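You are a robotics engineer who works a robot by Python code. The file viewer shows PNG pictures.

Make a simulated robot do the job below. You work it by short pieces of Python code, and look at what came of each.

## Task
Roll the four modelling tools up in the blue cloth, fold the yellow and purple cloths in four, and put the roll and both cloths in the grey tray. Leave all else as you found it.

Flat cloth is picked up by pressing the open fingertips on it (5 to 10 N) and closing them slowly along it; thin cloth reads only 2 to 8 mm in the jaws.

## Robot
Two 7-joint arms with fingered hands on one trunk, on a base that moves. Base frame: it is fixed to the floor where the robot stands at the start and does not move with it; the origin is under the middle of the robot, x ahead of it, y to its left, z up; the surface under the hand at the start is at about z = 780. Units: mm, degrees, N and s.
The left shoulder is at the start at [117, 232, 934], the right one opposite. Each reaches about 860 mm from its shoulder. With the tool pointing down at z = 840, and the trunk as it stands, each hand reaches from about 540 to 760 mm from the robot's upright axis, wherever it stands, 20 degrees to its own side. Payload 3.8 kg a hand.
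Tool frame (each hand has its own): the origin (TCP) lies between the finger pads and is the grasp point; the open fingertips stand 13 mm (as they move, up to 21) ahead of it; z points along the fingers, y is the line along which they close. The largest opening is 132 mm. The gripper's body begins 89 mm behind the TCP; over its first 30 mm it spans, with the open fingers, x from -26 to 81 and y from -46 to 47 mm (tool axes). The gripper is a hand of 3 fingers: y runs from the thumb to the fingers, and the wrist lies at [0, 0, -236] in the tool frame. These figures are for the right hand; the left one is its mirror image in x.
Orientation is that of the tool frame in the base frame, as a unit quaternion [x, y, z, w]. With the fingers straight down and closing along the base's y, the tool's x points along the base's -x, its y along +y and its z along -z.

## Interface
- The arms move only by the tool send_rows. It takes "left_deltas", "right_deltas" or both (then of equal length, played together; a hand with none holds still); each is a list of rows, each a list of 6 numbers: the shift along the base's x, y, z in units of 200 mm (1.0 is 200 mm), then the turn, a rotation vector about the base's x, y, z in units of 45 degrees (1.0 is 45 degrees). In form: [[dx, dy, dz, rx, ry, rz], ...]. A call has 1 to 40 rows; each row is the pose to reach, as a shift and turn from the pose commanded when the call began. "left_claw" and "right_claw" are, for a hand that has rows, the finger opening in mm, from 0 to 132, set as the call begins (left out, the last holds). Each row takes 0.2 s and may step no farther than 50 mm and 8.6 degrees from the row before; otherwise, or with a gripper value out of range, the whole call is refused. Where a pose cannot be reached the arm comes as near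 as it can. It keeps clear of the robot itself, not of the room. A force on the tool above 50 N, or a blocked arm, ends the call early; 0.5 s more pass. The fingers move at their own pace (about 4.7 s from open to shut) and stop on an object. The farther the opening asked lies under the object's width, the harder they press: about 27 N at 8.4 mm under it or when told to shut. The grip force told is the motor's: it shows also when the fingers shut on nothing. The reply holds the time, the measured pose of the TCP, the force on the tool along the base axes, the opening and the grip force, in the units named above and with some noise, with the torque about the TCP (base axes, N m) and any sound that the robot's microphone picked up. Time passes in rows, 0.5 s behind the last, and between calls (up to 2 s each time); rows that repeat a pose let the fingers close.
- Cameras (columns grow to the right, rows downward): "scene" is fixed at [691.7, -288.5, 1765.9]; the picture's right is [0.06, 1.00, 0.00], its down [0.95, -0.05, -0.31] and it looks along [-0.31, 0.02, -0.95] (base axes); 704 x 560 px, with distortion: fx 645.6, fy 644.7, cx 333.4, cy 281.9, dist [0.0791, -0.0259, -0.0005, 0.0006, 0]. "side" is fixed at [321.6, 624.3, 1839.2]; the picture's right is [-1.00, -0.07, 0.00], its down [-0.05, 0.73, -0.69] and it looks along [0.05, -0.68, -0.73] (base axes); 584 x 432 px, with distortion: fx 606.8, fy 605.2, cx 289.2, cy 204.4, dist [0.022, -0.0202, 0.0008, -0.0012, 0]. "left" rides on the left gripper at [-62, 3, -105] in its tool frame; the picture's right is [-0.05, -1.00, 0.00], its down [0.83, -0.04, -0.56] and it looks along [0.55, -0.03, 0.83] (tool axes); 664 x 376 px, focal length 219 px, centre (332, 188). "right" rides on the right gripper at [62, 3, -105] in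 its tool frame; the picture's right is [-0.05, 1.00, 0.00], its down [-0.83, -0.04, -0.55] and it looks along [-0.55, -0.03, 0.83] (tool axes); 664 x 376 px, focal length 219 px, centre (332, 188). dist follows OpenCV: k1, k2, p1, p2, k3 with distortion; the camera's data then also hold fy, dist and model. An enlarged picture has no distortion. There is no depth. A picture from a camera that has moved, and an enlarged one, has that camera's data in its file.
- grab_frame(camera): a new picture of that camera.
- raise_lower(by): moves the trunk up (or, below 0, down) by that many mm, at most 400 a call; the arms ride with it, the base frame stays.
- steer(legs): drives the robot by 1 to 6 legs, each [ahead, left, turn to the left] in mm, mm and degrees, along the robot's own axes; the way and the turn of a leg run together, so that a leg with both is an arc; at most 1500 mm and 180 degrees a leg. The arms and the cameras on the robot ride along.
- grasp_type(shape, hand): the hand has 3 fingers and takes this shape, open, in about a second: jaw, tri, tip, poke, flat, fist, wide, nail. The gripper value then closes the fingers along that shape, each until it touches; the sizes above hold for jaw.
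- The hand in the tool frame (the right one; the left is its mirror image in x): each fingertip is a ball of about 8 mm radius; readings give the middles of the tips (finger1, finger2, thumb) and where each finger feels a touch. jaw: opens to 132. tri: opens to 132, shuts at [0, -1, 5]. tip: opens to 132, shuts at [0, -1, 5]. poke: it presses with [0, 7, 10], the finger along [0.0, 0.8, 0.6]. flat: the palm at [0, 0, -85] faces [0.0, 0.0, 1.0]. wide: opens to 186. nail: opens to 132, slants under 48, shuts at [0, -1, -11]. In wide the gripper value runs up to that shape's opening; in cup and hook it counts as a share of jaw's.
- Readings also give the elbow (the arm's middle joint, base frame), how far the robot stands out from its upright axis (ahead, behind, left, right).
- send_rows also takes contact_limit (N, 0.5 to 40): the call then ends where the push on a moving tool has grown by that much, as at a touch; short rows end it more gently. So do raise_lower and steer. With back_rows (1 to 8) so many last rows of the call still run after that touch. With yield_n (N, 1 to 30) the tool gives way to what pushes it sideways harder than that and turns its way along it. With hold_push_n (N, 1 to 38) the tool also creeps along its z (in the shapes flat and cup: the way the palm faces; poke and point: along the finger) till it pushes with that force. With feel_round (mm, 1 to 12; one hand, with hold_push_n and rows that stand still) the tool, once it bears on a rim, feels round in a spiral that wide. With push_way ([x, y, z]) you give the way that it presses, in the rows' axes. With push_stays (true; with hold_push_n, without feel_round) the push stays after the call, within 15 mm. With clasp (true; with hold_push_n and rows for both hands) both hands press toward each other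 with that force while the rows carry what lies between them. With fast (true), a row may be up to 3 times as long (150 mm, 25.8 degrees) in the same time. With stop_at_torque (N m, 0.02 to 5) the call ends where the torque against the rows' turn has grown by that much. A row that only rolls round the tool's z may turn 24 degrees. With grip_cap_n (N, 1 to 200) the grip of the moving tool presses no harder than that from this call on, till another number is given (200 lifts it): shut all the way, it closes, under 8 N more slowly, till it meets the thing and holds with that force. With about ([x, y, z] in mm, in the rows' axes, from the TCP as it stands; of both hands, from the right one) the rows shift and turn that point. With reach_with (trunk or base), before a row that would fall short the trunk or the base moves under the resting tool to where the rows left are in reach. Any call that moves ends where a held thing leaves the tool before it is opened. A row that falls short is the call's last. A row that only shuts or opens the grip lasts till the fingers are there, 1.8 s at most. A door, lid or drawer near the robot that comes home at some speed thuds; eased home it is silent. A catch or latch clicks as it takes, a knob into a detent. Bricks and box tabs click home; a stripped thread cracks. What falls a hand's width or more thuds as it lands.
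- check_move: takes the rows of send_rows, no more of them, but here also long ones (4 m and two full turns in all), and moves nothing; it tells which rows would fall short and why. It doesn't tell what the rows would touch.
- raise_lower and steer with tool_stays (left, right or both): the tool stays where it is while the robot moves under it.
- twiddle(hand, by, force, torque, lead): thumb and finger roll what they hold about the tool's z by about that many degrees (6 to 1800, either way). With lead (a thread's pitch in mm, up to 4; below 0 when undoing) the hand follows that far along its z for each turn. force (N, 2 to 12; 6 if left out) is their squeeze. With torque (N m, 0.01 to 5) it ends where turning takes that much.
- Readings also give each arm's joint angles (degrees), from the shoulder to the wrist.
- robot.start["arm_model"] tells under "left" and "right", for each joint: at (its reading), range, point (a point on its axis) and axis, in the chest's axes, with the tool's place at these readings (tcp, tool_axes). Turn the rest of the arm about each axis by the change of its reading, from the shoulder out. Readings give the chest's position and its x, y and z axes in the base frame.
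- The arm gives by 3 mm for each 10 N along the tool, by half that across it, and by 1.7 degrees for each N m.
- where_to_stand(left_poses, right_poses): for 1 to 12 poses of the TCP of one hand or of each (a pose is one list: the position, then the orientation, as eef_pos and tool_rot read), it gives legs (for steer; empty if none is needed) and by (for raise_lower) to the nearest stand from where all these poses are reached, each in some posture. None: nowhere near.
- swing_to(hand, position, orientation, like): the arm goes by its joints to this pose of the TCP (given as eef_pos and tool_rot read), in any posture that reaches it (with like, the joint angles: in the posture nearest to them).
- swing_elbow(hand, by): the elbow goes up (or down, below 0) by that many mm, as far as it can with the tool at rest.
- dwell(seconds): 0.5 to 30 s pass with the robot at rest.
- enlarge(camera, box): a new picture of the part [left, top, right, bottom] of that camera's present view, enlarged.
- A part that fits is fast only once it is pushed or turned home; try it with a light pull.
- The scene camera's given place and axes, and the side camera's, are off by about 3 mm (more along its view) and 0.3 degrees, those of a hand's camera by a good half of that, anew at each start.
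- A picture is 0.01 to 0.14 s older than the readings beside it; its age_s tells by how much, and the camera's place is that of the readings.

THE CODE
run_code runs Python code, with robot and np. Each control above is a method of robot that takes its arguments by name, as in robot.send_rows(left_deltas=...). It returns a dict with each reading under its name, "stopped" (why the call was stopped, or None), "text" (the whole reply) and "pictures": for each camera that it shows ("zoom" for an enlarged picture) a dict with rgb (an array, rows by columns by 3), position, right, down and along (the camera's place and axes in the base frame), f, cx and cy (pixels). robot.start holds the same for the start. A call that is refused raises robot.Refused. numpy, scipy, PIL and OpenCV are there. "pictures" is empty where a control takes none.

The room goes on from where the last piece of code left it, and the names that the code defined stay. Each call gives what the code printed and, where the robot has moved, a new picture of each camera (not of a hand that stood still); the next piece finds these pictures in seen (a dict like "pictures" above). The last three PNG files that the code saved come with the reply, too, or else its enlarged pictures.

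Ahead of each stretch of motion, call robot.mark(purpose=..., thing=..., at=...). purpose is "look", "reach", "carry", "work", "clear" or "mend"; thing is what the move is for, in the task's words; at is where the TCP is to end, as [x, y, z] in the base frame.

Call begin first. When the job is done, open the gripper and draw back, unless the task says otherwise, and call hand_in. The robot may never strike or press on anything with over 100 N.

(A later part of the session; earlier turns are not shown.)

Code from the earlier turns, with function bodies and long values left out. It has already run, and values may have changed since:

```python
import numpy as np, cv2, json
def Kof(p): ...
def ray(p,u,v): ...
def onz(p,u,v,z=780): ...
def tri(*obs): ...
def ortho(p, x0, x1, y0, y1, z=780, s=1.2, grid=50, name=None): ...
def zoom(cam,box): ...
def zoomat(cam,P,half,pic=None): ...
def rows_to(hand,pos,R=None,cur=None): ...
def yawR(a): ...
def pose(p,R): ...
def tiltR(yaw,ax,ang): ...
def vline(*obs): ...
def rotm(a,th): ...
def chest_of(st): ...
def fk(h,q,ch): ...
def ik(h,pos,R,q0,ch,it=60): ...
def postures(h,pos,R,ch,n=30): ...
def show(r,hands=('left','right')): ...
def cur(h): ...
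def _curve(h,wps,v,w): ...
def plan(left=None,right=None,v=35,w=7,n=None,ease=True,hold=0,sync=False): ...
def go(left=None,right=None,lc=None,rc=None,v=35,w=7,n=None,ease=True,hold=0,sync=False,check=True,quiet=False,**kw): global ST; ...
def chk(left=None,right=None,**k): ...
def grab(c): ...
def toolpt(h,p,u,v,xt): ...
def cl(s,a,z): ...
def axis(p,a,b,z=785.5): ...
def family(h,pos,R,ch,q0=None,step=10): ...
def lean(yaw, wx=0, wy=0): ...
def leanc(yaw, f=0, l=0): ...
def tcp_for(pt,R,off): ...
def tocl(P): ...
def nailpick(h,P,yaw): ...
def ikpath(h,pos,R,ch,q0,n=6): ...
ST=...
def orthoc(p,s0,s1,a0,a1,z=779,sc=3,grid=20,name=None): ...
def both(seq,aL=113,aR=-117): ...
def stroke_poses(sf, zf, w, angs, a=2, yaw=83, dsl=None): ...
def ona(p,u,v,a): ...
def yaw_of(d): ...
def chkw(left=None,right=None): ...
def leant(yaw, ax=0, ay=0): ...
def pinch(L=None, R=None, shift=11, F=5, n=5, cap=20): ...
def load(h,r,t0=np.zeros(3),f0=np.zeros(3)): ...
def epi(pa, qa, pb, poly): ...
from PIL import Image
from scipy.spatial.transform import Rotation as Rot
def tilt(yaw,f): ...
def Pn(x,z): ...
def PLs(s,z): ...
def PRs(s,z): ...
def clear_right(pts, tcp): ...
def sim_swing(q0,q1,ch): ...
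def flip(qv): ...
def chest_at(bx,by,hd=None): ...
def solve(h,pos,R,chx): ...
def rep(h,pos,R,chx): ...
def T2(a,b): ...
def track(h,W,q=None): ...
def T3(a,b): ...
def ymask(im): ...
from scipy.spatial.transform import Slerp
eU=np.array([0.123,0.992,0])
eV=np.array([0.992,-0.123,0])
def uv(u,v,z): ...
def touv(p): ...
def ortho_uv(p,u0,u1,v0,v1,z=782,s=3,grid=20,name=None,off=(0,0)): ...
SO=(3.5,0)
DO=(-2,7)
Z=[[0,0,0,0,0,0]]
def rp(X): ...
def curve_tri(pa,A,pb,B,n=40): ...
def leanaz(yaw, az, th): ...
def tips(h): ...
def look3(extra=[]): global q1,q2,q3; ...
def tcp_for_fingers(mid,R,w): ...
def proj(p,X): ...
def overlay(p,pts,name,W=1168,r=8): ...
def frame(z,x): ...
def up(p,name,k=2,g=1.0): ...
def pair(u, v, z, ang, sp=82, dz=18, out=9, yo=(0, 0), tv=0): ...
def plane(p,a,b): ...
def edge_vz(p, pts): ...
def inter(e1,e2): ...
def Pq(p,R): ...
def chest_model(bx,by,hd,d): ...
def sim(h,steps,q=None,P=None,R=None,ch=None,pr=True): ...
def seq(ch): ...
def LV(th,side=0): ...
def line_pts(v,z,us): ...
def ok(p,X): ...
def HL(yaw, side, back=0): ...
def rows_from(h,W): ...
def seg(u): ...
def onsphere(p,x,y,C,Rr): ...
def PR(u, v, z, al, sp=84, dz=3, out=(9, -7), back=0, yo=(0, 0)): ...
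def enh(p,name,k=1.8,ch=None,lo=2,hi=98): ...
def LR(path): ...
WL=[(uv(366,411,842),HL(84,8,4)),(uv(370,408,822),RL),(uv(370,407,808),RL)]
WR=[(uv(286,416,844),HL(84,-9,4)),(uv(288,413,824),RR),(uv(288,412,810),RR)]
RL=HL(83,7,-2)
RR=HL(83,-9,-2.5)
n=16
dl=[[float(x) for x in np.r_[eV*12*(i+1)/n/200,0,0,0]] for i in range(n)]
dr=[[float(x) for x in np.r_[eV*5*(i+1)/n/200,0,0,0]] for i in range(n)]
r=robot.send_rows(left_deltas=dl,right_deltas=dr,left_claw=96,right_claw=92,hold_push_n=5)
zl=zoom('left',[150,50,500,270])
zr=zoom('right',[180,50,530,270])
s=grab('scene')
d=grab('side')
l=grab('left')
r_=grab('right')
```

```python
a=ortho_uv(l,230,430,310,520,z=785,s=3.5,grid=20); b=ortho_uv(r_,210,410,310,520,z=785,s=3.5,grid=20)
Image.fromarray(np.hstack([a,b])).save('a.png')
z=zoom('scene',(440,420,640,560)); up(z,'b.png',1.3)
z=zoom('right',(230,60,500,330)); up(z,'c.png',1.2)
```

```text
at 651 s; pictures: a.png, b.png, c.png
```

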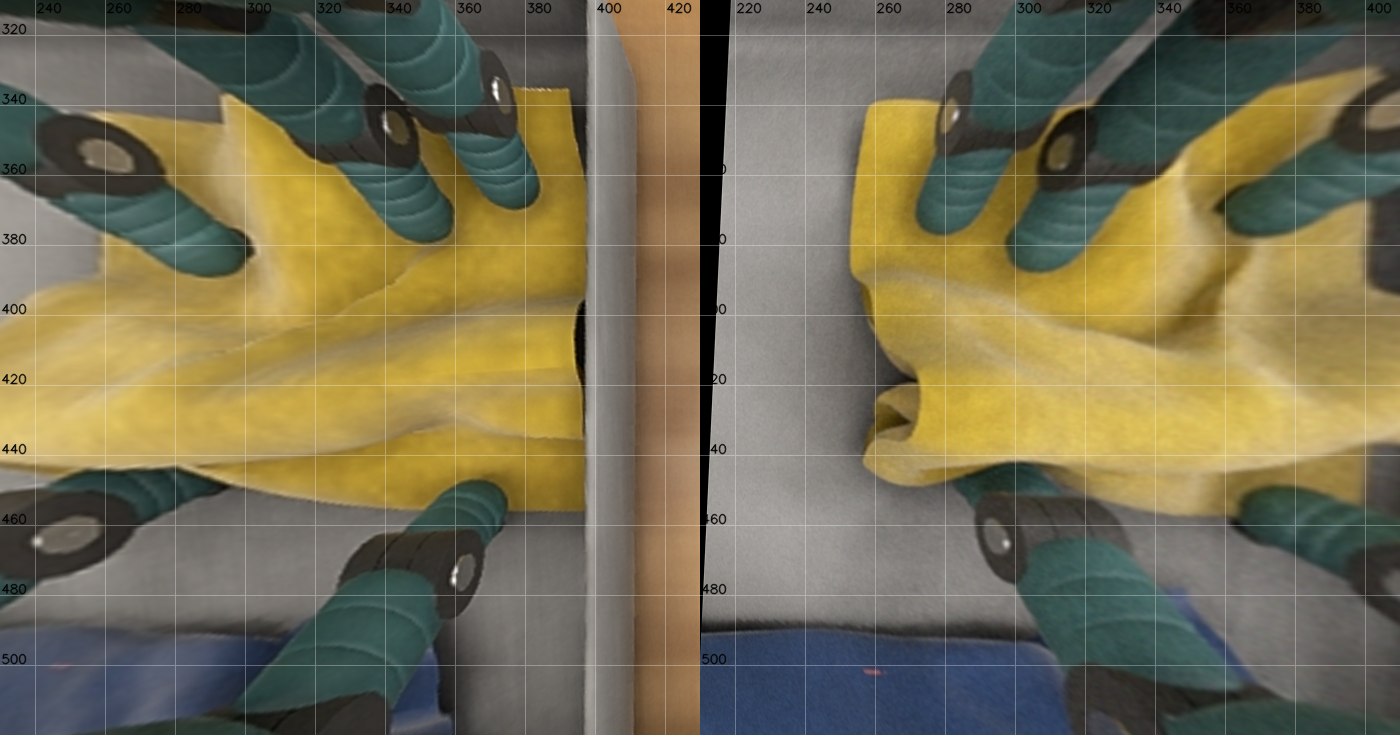

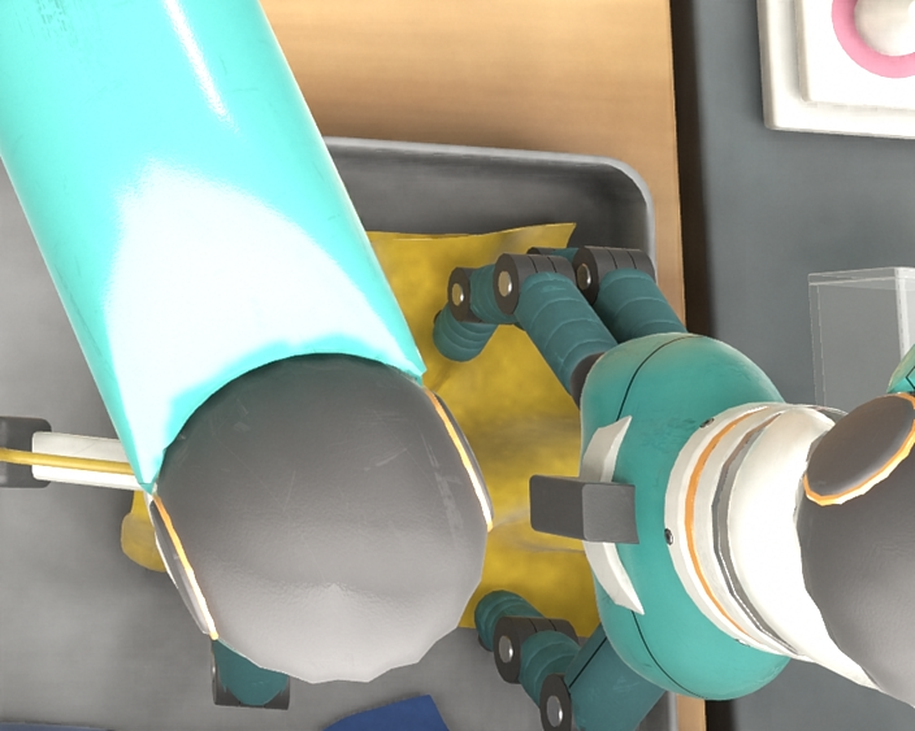

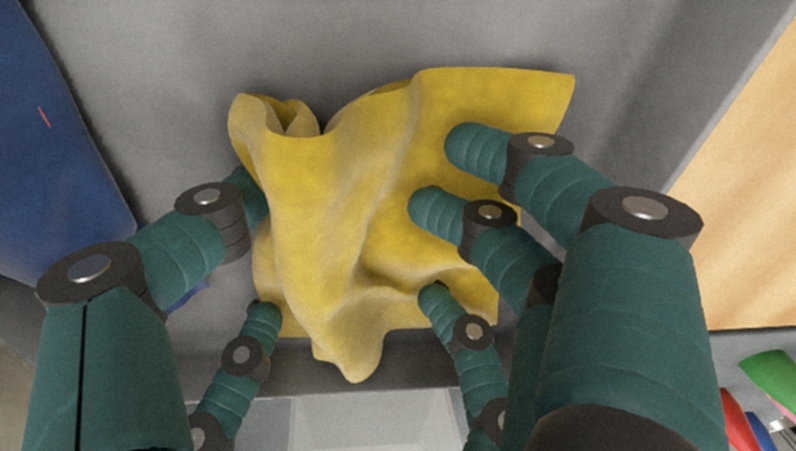

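```python
pr,Rr=cur('right'); pl,Rl=cur('left')
def desc(R):
    z=R.as_matrix()[:,2]; y=R.as_matrix()[:,1]
    return 'side %.1f back %.1f yawy %.1f'%(np.degrees(np.arcsin(-z@eU)),np.degrees(np.arcsin(z@eV)),np.degrees(np.arctan2(y[1],y[0]))-90)
print(desc(Rr),desc(Rl))
W=[(uv(288,416,806),HL(83,-7,2)),(uv(287,419,818),HL(83,-7,5)),(uv(285,420,835),HL(83,-7,8)),(uv(284,420,845),HL(83,-7,10))]
track('right',W)
print(robot.check_move(right_deltas=rows_from('right',W))['text'][:300])
```

```text
side -9.0 back -2.9 yawy 83.3 side 7.0 back -2.1 yawy 83.1
r [727. -69. 806.] err 0.0 [124, 21, -71, 35, -88, 88, 37] elb [ 443. -220. 1022.] clr 253
r [730. -71. 818.] err 0.0 [124, 24, -71, 42, -90, 87, 41] elb [ 443. -236. 1027.] clr 251
r [731. -73. 835.] err 0.0 [125, 28, -71, 48, -91, 86, 44] elb [ 441. -253. 1036.] clr 248
r [731. -74. 845.] err 0.0 [125, 29, -71, 52, -92, 85, 46] elb [ 439. -262. 1041.] clr 247
every row is in reach
right fingertips at the last pose, as now bent (base frame): [[693.0, -79.0, 829.0], [706.0, -57.0, 834.0], [764.0, -77.0, 844.0]]
at 651 s; pictures: scene, side
```

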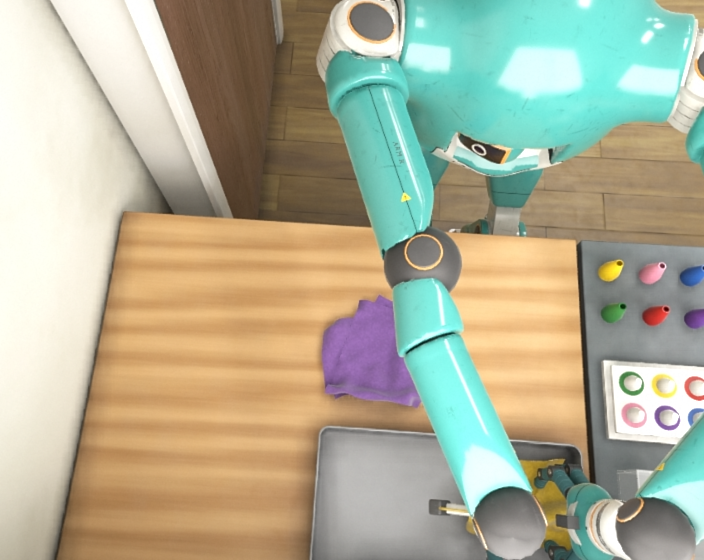

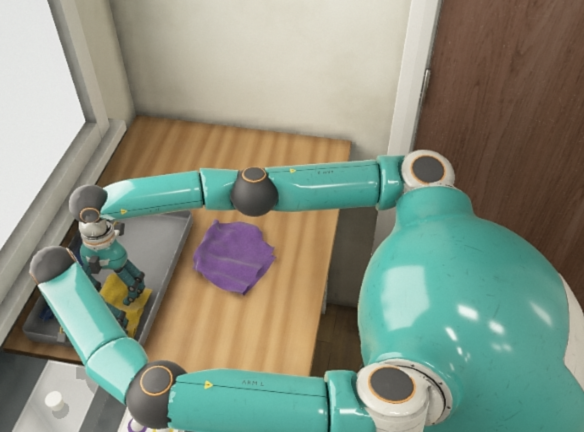

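```python
W=[(uv(288,415,805),HL(83,-9,0)),(uv(288,417,808),HL(83,-9,2)),(uv(288,419,811),HL(83,-9,4)),(uv(287,420,817),HL(83,-9,6)),(uv(286,420,828),HL(83,-9,8)),(uv(285,420,838),HL(83,-9,10))]
robot.mark(purpose='clear',thing='yellow cloth',at=W[-1][0].tolist())
r=robot.send_rows(right_deltas=rows_from('right',W),right_claw=88); ST.update(r); show(r)
l=grab('left'); r_=grab('right')
a=ortho_uv(l,230,430,310,520,z=785,s=3.5,grid=20); b=ortho_uv(r_,210,410,310,520,z=785,s=3.5,grid=20)
Image.fromarray(np.hstack([a,b])).save('a.png')
z=zoom('right',(230,60,460,280)); up(z,'c.png',1.2)
z=zoom('left',(210,80,450,330)); up(z,'b.png',1.2)
```

```text
t 652.8 stopped None
left pos [738.2, 10.9, 796.0] z [-0.05 -0.12 -0.99] y [-0.99  0.12  0.04] w 68.8 gf 0.5 F [-1.6, 0.2, 6.3] elb [532.0, 241.9, 1021.1] q [119, 43, -74, 54, -82, 89, 42]
right pos [732.2, -72.9, 836.3] z [ 0.2   0.13 -0.97] y [-0.97  0.13 -0.18] w 86.8 gf 0.0 F [-0.2, 0.7, -0.8] elb [439.0, -271.0, 1037.1] q [124, 31, -73, 54, -90, 82, 47]
at 653 s; pictures: scene, right, side, a.png, c.png, b.png
```

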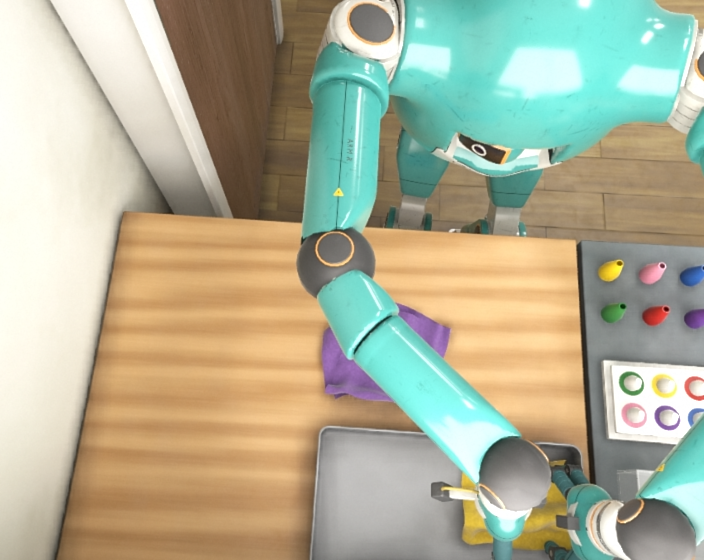

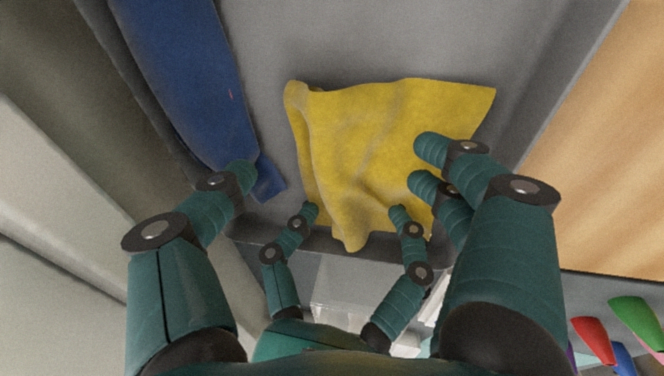

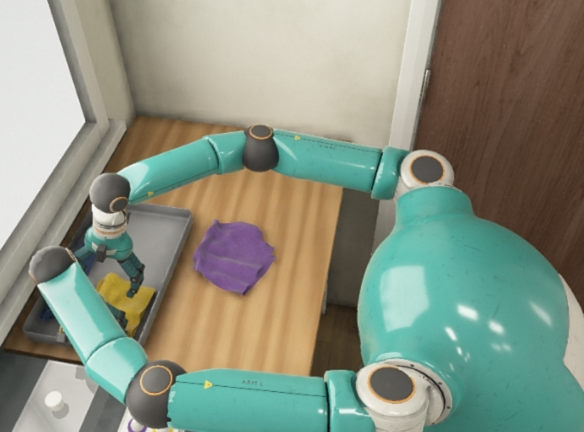

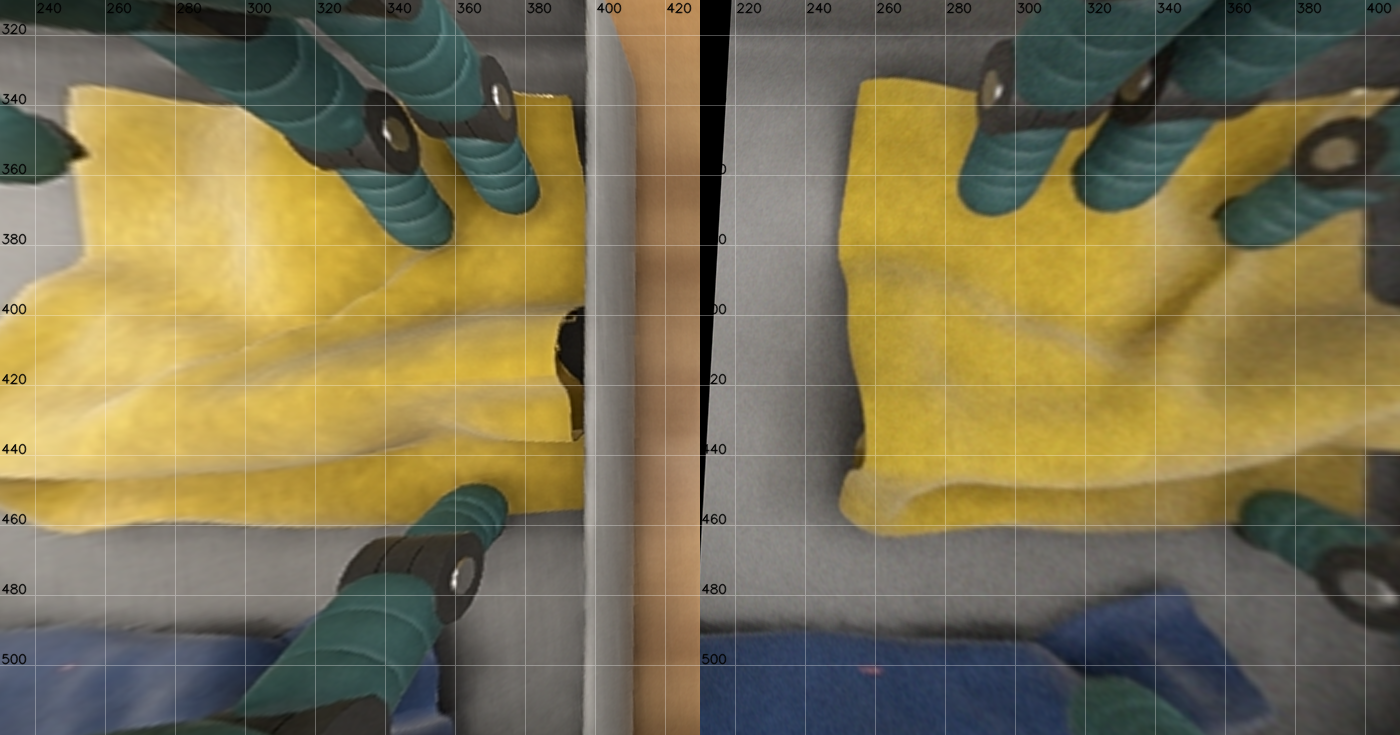

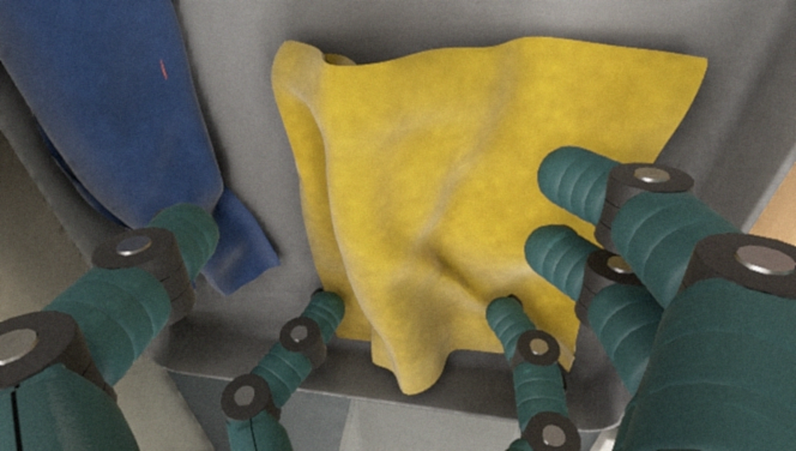

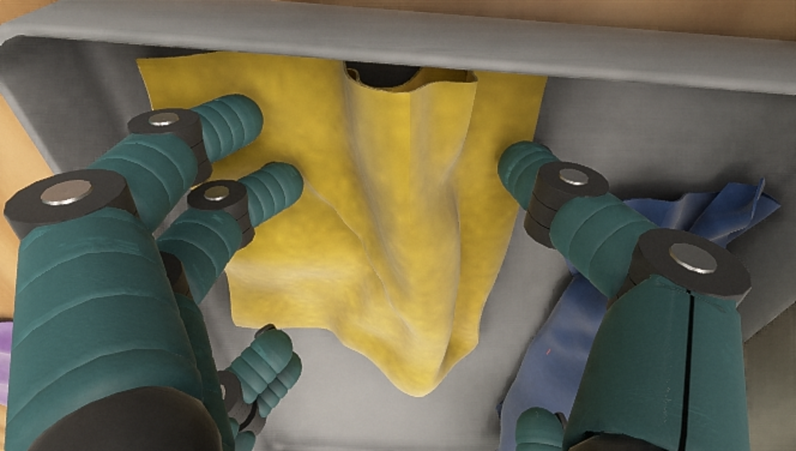

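```python
print(ST['right_fingertips'],ST['left_fingertips'])
Rt=HL(143,11,11); print(desc(Rt))
tt=np.array(ST['right_fingertips'][2],float)
def TH(u,v,z,R,t): return (uv(u,v,z)-R.apply(t),R)
W=[TH(287,462,835,HL(110,2,11),tt),TH(287,455,815,Rt,tt),TH(287,454,800,Rt,tt)]
for p,R in W: print(touv(p).round(),p[2].round(),[(touv(p+R.apply(t)).round().tolist(),round((p+R.apply(t))[2])) for t in ST['right_fingertips']])
track('right',W+[TH(287,480,791,Rt,tt)])
tl=np.array(ST['left_fingertips'][2],float); Rl2=HL(83,10,-8)
WL=[TH(369,456,791,Rl2,tl),TH(369,480,791,Rl2,tl)]
for p,R in WL: print(touv(p).round(),p[2].round(),[(touv(p+R.apply(t)).round().tolist(),round((p+R.apply(t))[2])) for t in ST['left_fingertips']])
track('left',WL)
chkw([cur('left')]*3+WL,W+[TH(287,454,791,Rt,tt),TH(287,480,791,Rt,tt)])
```

```text
[[12.2, 51.5, 4.9], [-12.3, 52.8, 4.9], [0.7, -52.5, 4.6]] [[-12.2, 51.2, 4.8], [12.0, 41.7, 5.1], [-0.3, -39.8, 3.3]]
side -4.0 back 15.0 yawy -215.9
[264. 415.] 829.0 [([230.0, 376.0], 815), ([251.0, 364.0], 814), ([287.0, 462.0], 835)]
[242. 428.] 809.0 [([192.0, 415.0], 797), ([203.0, 394.0], 792), ([287.0, 455.0], 815)]
[242. 427.] 794.0 [([192.0, 414.0], 782), ([203.0, 393.0], 777), ([287.0, 454.0], 800)]
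r [723. -93. 829.] err 0.0 [125, 32, -75, 57, -92, 84, 22] elb [ 437. -277. 1041.] clr 243
r [ 734. -117.  809.] err 0.0 [122, 37, -77, 63, -95, 78, -10] elb [ 432. -305. 1030.] clr 235
r [ 733. -117.  794.] err 0.0 [121, 37, -77, 64, -96, 77, -9] elb [ 432. -306. 1023.] clr 235
r [ 758. -120.  785.] err 0.0 [121, 32, -77, 52, -95, 76, -16] elb [ 438. -280. 1016.] clr 242
[369. 417.] 800.0 [([381.0, 365.0], 800), ([357.0, 375.0], 803), ([369.0, 456.0], 791)]
[369. 441.] 800.0 [([381.0, 389.0], 800), ([357.0, 399.0], 803), ([369.0, 480.0], 791)]
l [738.  11. 800.] err 0.0 [119, 39, -73, 43, -78, 93, 34] elb [ 531.  220. 1018.] 
l [762.   9. 800.] err 0.1 [123, 27, -74, 15, -79, 96, 20] elb [ 519.  149. 1020.] 
every row is in reach
at 653 s; pictures: scene, side
```

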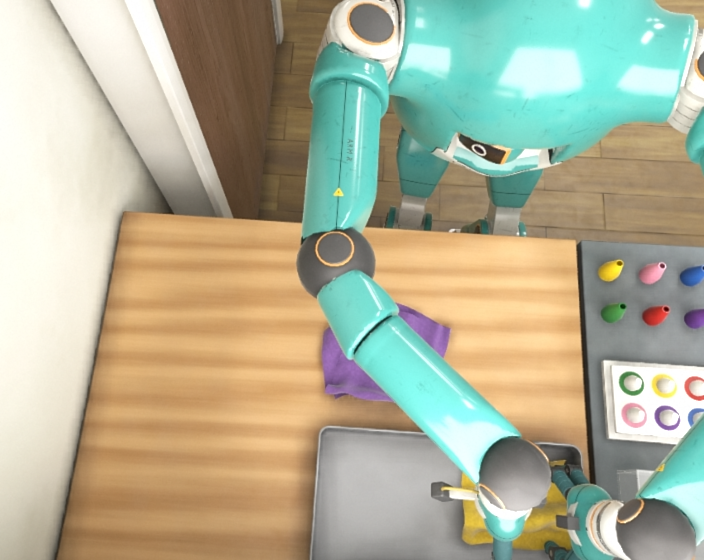

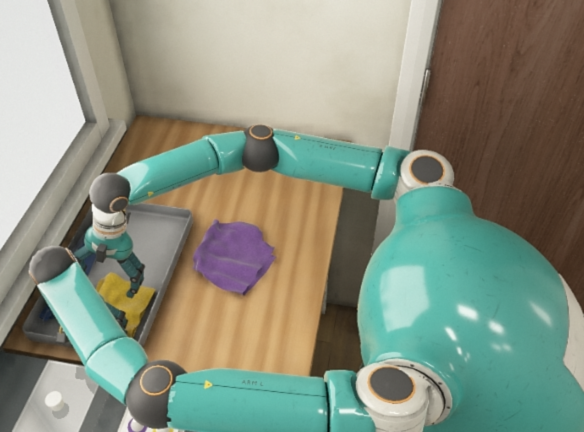

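```python
def HA(yaw,su,back):
    d=eU*su-eV*back; return lean(yaw,d[0],d[1])
Rt=HA(140,12,9); print(desc(Rt))
W=[TH(287,464,835,HA(110,2,8),tt),TH(287,456,815,Rt,tt),TH(287,454,800,Rt,tt)]
for p,R in W: print(touv(p).round(),p[2].round(),[(touv(p+R.apply(t)).round().tolist(),round((p+R.apply(t))[2])) for t in ST['right_fingertips']])
track('right',W+[TH(287,480,791,Rt,tt)])
Rl2=HA(83,12,-7)
WL=[TH(369,456,791,Rl2,tl),TH(369,480,791,Rl2,tl)]
for p,R in WL: print(touv(p).round(),p[2].round(),[(touv(p+R.apply(t)).round().tolist(),round((p+R.apply(t))[2])) for t in ST['left_fingertips']])
track('left',WL)
chkw([cur('left')]*3+WL,W+[TH(287,454,791,Rt,tt),TH(287,480,791,Rt,tt)])
```

```text
side 11.9 back 8.9 yawy -220.6
[264. 416.] 834.0 [([229.0, 377.0], 825), ([250.0, 365.0], 822), ([287.0, 464.0], 835)]
[245. 425.] 824.0 [([194.0, 408.0], 827), ([206.0, 387.0], 821), ([287.0, 456.0], 815)]
[245. 423.] 809.0 [([194.0, 406.0], 812), ([206.0, 385.0], 806), ([287.0, 454.0], 800)]
r [725. -94. 834.] err 0.0 [128, 26, -77, 47, -92, 89, 18] elb [ 441. -241. 1047.] clr 251
r [ 731. -114.  824.] err 0.0 [129, 21, -83, 40, -96, 92, -15] elb [ 442. -210. 1045.] clr 254
r [ 729. -113.  809.] err 0.0 [128, 21, -83, 41, -96, 91, -13] elb [ 443. -214. 1037.] clr 254
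r [ 755. -117.  800.] err 0.7 [128, 7, -83, 11, -96, 88, -30] elb [ 434. -138. 1021.] clr 254
[370. 417.] 799.0 [([381.0, 365.0], 798), ([357.0, 375.0], 802), ([369.0, 456.0], 791)]
[370. 441.] 799.0 [([381.0, 389.0], 798), ([357.0, 399.0], 802), ([369.0, 480.0], 791)]
l [738.  12. 799.] err 0.1 [118, 41, -72, 46, -77, 91, 36] elb [ 532.  234. 1016.] 
l [762.   9. 799.] err 0.1 [121, 33, -73, 27, -78, 94, 25] elb [ 527.  184. 1018.] 
every row is in reach
at 653 s; pictures: scene, side
```

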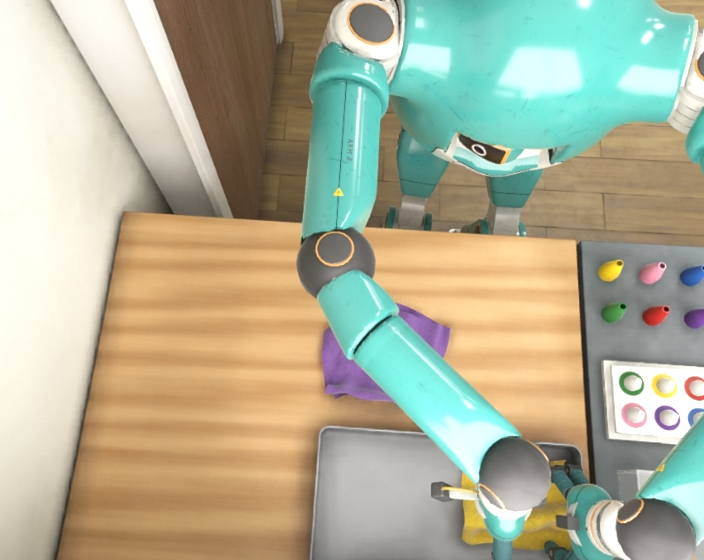

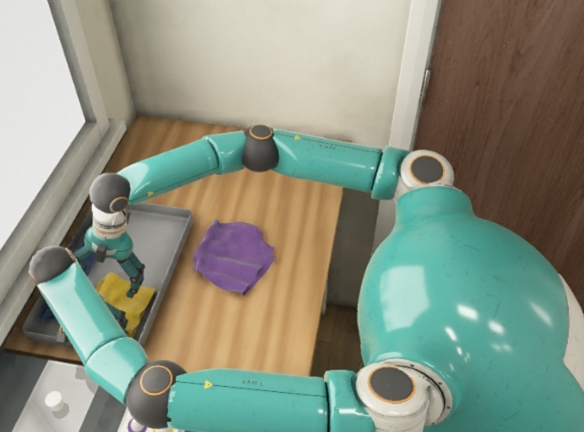

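```python
Rt=HA(150,11,13); print(desc(Rt))
W=[TH(287,466,836,HA(115,2,11),tt),TH(287,458,816,Rt,tt),TH(287,455,800,Rt,tt)]
for p,R in W: print(touv(p).round(),p[2].round(),[(touv(p+R.apply(t)).round().tolist(),round((p+R.apply(t))[2])) for t in ST['right_fingertips']])
track('right',W+[TH(287,480,791,Rt,tt)])
a=plan(None,W,25,8,None,True,0,False); n=len(a['right_deltas']); a['left_deltas']=Z*n
t=robot.check_move(**a)['text']; print(n,t[:100])
if 'every row is in reach' in t:
    robot.mark(purpose='reach',thing='yellow cloth',at=W[-1][0].tolist())
    r=robot.send_rows(**a,left_claw=69); ST.update(r); show(r)
    for h in('left','right'): print([ (touv(t).round(0).tolist(),round(t[2])) for t in tips(h)])
    l=grab('left'); r_=grab('right')
    a=ortho_uv(l,230,430,310,520,z=785,s=3.5,grid=20); b=ortho_uv(r_,210,410,310,520,z=785,s=3.5,grid=20)
    Image.fromarray(np.hstack([a,b])).save('a.png')
    z=zoom('right',(150,60,400,330)); up(z,'c.png',1.2)
    z=zoom('left',(210,80,450,330)); up(z,'b.png',1.2)
```

```text
side 10.9 back 12.9 yawy -210.7
[260. 421.] 833.0 [([222.0, 385.0], 822), ([242.0, 371.0], 819), ([287.0, 466.0], 836)]
[240. 435.] 825.0 [([188.0, 426.0], 828), ([195.0, 404.0], 821), ([287.0, 458.0], 816)]
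[240. 432.] 809.0 [([188.0, 423.0], 812), ([195.0, 401.0], 805), ([287.0, 455.0], 800)]
r [729. -98. 833.] err 0.0 [127, 29, -78, 52, -94, 87, 16] elb [ 440. -255. 1047.] clr 248
r [ 740. -119.  825.] err 0.0 [129, 24, -83, 46, -97, 88, -21] elb [ 442. -230. 1047.] clr 253
r [ 737. -119.  809.] err 0.0 [127, 25, -84, 48, -98, 87, -20] elb [ 442. -235. 1039.] clr 252
r [ 762. -122.  800.] err 0.0 [127, 17, -84, 31, -98, 85, -29] elb [ 443. -194. 1027.] clr 254
11 every row is in reach
left fingertips at the last pose, as now bent (base frame): [[690.0, 28.0, 788
t 655.5 stopped None
left pos [737.7, 10.8, 796.4] z [-0.06 -0.12 -0.99] y [-0.99  0.12  0.05] w 68.8 gf 0.0 F [-0.8, -0.1, 6.9] elb [532.0, 239.9, 1021.0] q [119, 42, -74, 54, -82, 89, 42]
right pos [737.7, -119.0, 808.4] z [ 0.2  -0.22 -0.96] y [-0.51 -0.85  0.09] w 86.8 gf 0.0 F [0.0, 0.3, -0.3] elb [443.0, -234.1, 1039.0] q [127, 25, -84, 48, -98, 87, -20]
[([380.0, 374.0], 792), ([356.0, 374.0], 794), ([369.0, 460.0], 791)]
[([188.0, 423.0], 812), ([195.0, 401.0], 805), ([287.0, 455.0], 800)]
at 655 s; pictures: scene, right, side, a.png, c.png, b.png
```

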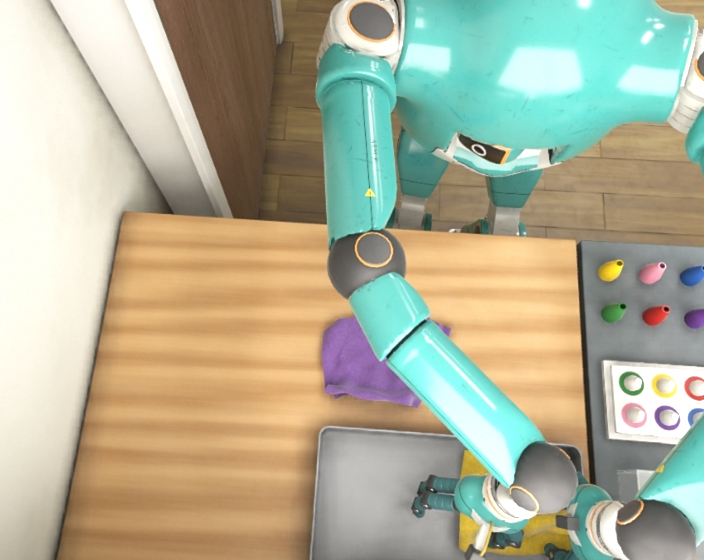

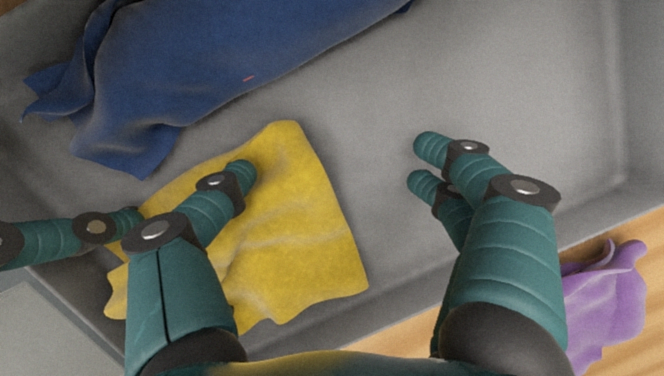

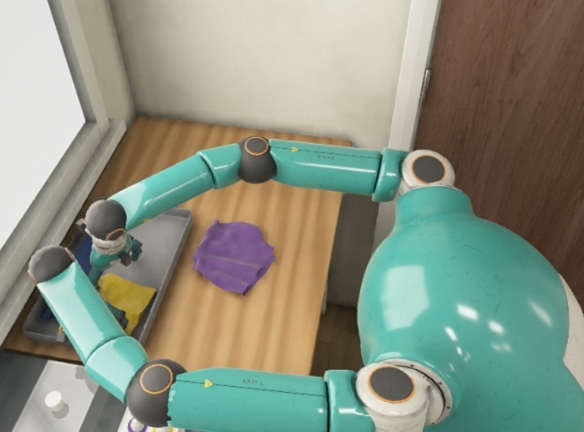

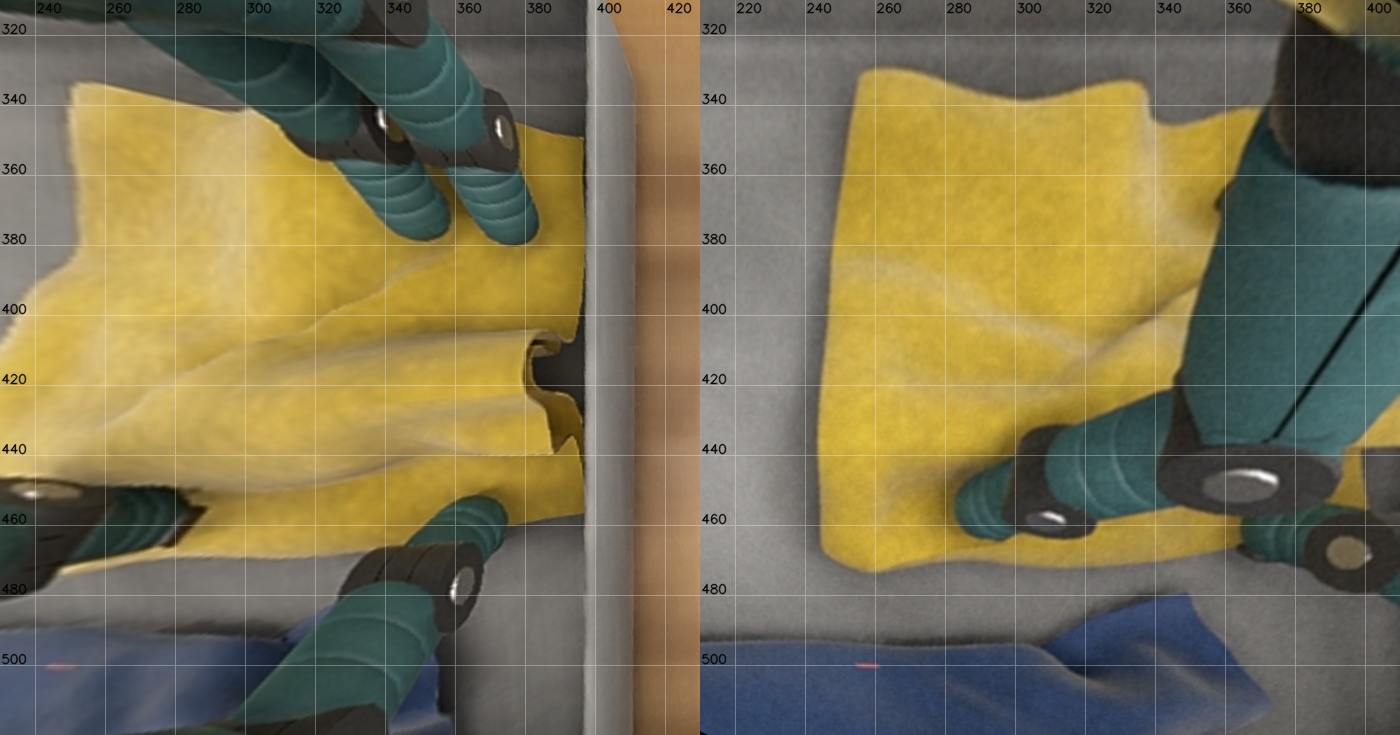

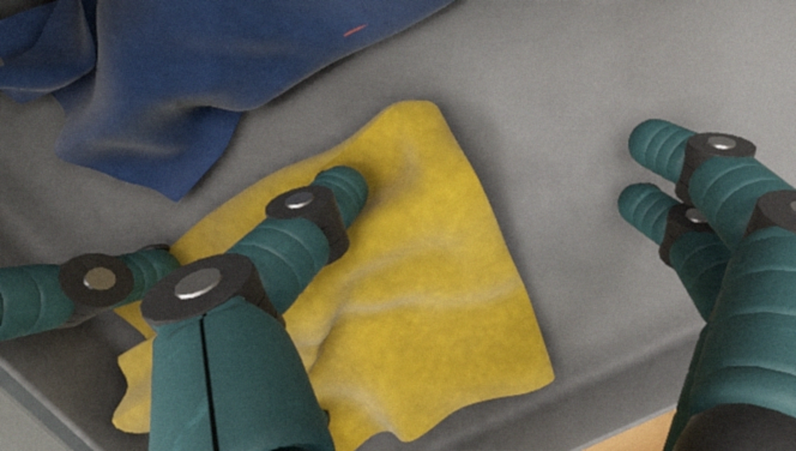

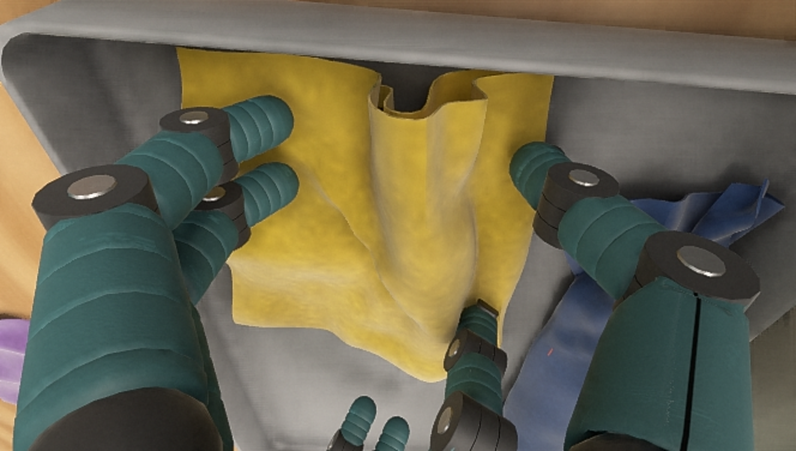

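```python
tl=np.array(ST['left_fingertips'][2],float)
pl,Rl=cur('left'); th=tips('left')[2]; u0,v0=touv(th)
Rm=Slerp([0,1],Rot.concatenate([Rl,Rl2]))
WL=[TH(u0,v0+dv,th[2],Rm(s),tl) for s,dv in[(.5,0),(1,1),(1,3),(1,6),(1,10),(1,14),(1,18),(1,21),(1,23),(1,23)]]
WR=[TH(287,455+dv,z,Rt,tt) for z,dv in[(797,1),(794,2),(792,3),(792,4),(792,6),(792,8),(792,11),(792,13),(792,15),(792,15)]]
a=dict(left_deltas=rows_from('left',WL),right_deltas=rows_from('right',WR))
t=robot.check_move(**a)['text']; print(t[:60])
if 'every row is in reach' in t:
    robot.mark(purpose='work',thing='yellow cloth',at=WL[-1][0].tolist())
    r=robot.send_rows(**a,hold_push_n=3); ST.update(r); show(r)
    for h in('left','right'): print([ (touv(t).round(0).tolist(),round(t[2])) for t in tips(h)])
    l=grab('left'); r_=grab('right')
    a=ortho_uv(l,230,430,310,520,z=785,s=3.5,grid=20); b=ortho_uv(r_,210,410,310,520,z=785,s=3.5,grid=20)
    Image.fromarray(np.hstack([a,b])).save('a.png')
    z=zoom('right',(80,60,400,350)); up(z,'c.png',1.2)
    z=zoom('left',(180,80,450,330)); up(z,'b.png',1.2)
```

```text
every row is in reach
left fingertips at the last pose, as n
t 657.6 stopped None
left pos [761.6, 8.5, 799.6] z [-0.13 -0.19 -0.97] y [-0.98  0.14  0.11] w 69.5 gf 0.1 F [-1.9, 0.1, 3.2] elb [529.1, 192.0, 1018.0] q [120, 34, -73, 30, -78, 93, 27]
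right pos [752.7, -120.7, 800.8] z [ 0.2  -0.21 -0.96] y [-0.51 -0.86  0.08] w 87.8 gf 0.0 F [-1.2, 0.3, 2.3] elb [444.0, -215.0, 1031.0] q [127, 21, -84, 40, -98, 86, -24]
[([381.0, 398.0], 797), ([357.0, 398.0], 801), ([368.0, 484.0], 791)]
[([188.0, 439.0], 804), ([196.0, 416.0], 797), ([287.0, 470.0], 792)]
at 658 s; pictures: scene, right, left, side, a.png, c.png, b.png
```

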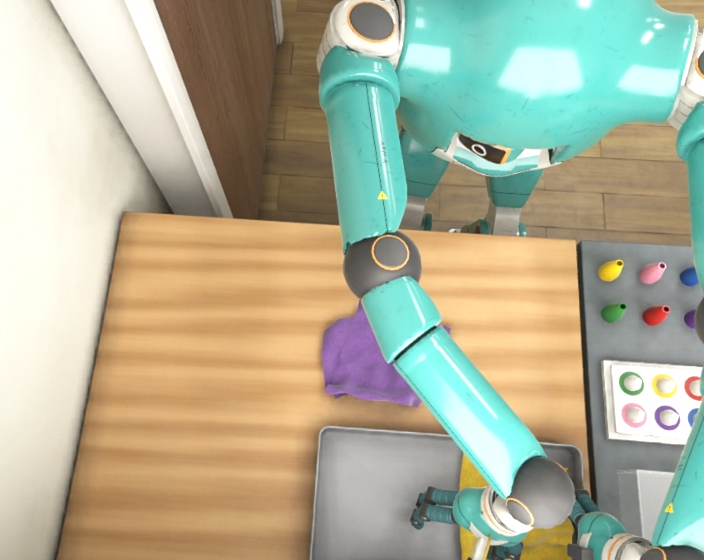

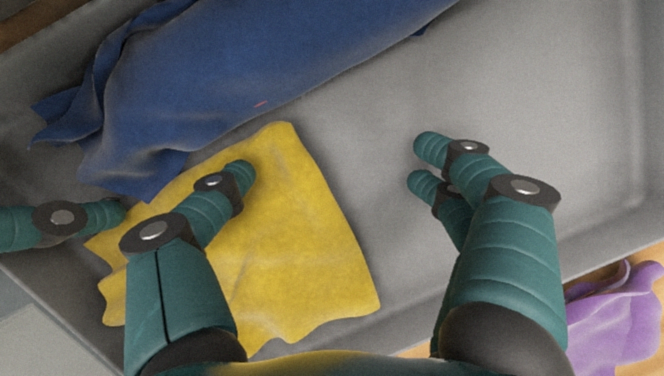

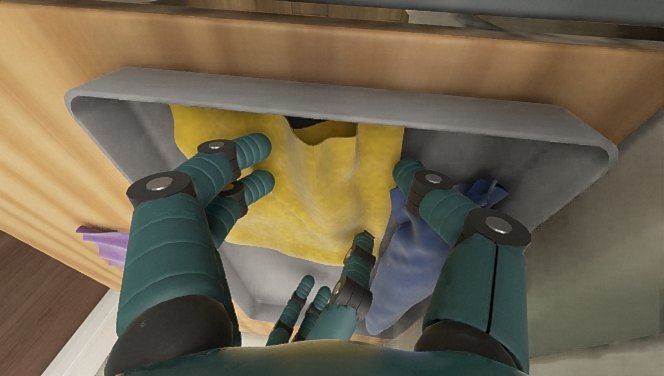

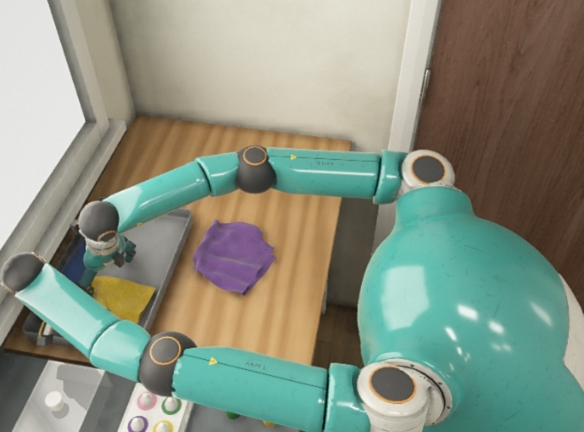

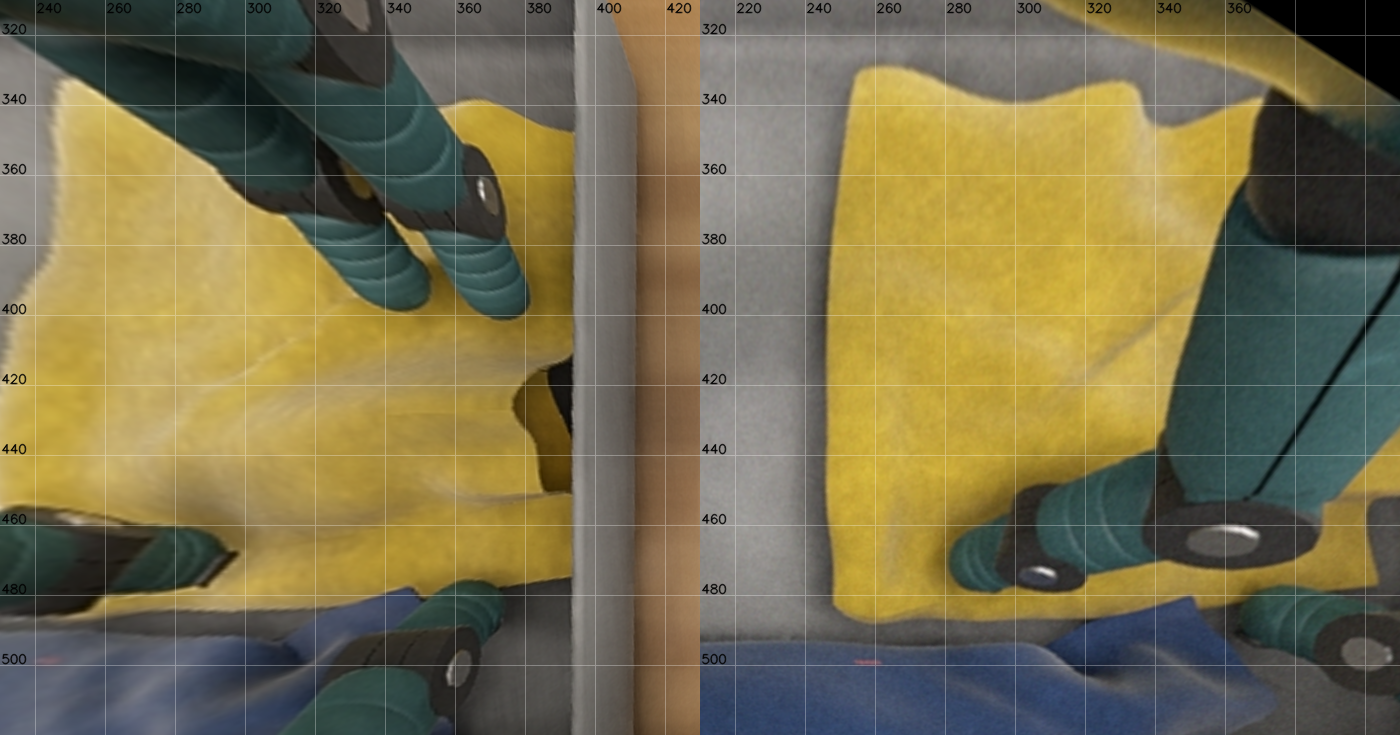

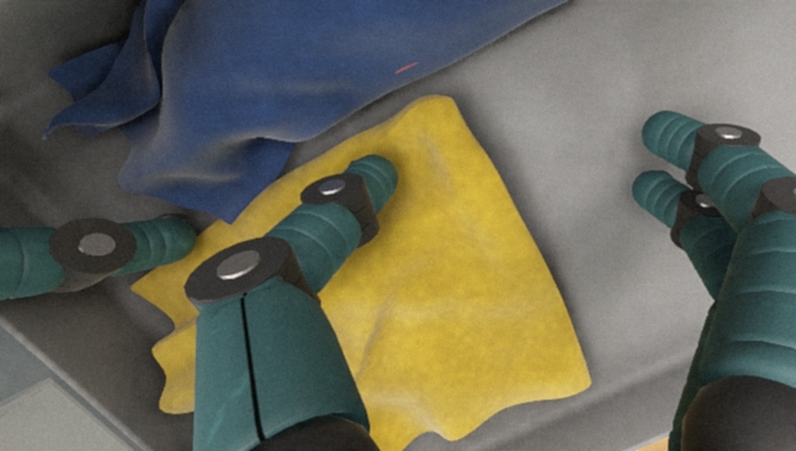

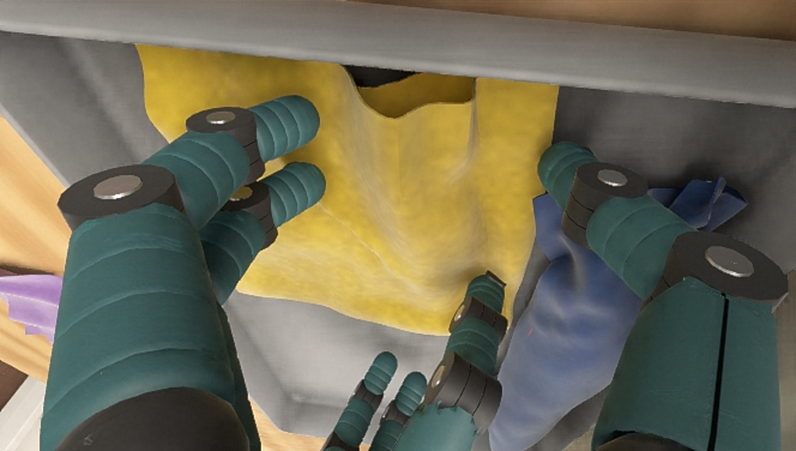

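```python
tf=np.array(ST['left_fingertips'][0],float)
pl,Rl=cur('left'); f1=tips('left')[0]; u0,v0=touv(f1)
Rl3=HA(83,9,6); Rm=Slerp([0,1],Rot.concatenate([Rl,Rl3]))
WL=[TH(u0,v0+dv,z,Rm(s),tf) for s,dv,z in[(.45,-2,797),(.9,-4,794),(1,-5,792),(1,-6,791.5),(1,-9,791.5),(1,-13,791.5),(1,-17,791.5),(1,-20,791.5),(1,-21,791.5)]]
for p,R in WL: print([(touv(p+R.apply(t)).round().tolist(),round((p+R.apply(t))[2])) for t in ST['left_fingertips']])
a=dict(left_deltas=rows_from('left',WL))
t=robot.check_move(**a)['text']; print(t[:60])
if 'every row is in reach' in t:
    robot.mark(purpose='work',thing='yellow cloth',at=WL[-1][0].tolist())
    r=robot.send_rows(**a,hold_push_n=3); ST.update(r); show(r)
    for h in('left','right'): print([ (touv(t).round(0).tolist(),round(t[2])) for t in tips(h)])
    l=grab('left'); r_=grab('right')
    a=ortho_uv(l,230,430,310,520,z=785,s=3.5,grid=20); b=ortho_uv(r_,210,410,310,520,z=785,s=3.5,grid=20)
    Image.fromarray(np.hstack([a,b])).save('a.png')
    z=zoom('right',(80,60,400,350)); up(z,'c.png',1.2)
    z=zoom('left',(180,80,480,330)); up(z,'b.png',1.2)
```

```text
[([380.0, 396.0], 797), ([357.0, 395.0], 801), ([369.0, 482.0], 799)]
[([380.0, 394.0], 794), ([356.0, 393.0], 797), ([370.0, 479.0], 804)]
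[([380.0, 393.0], 792), ([356.0, 392.0], 795), ([370.0, 478.0], 804)]
[([380.0, 392.0], 792), ([356.0, 391.0], 795), ([370.0, 477.0], 803)]
[([380.0, 389.0], 792), ([356.0, 388.0], 795), ([370.0, 474.0], 803)]
[([380.0, 385.0], 792), ([356.0, 384.0], 795), ([370.0, 470.0], 803)]
[([380.0, 381.0], 792), ([356.0, 380.0], 795), ([370.0, 466.0], 803)]
[([380.0, 378.0], 792), ([356.0, 377.0], 795), ([370.0, 463.0], 803)]
[([380.0, 377.0], 792), ([356.0, 376.0], 795), ([370.0, 462.0], 803)]
every row is in reach
left fingertips at the last pose, as n
t 659.7 stopped None
left pos [739.5, 11.5, 802.9] z [ 0.08 -0.16 -0.98] y [-0.99  0.11 -0.1 ] w 69.5 gf 0.0 F [1.3, -0.9, 5.1] elb [530.1, 280.1, 1026.0] q [118, 50, -74, 68, -86, 81, 49]
right pos [752.4, -120.4, 800.9] z [ 0.2  -0.21 -0.96] y [-0.51 -0.86  0.08] w 88.2 gf 0.1 F [-0.7, 0.6, 1.7] elb [444.0, -215.0, 1031.0] q [127, 21, -84, 40, -98, 86, -24]
[([380.0, 376.0], 791), ([356.0, 376.0], 795), ([370.0, 462.0], 803)]
[([188.0, 438.0], 804), ([196.0, 416.0], 797), ([287.0, 470.0], 792)]
at 660 s; pictures: scene, left, side, a.png, c.png, b.png
```

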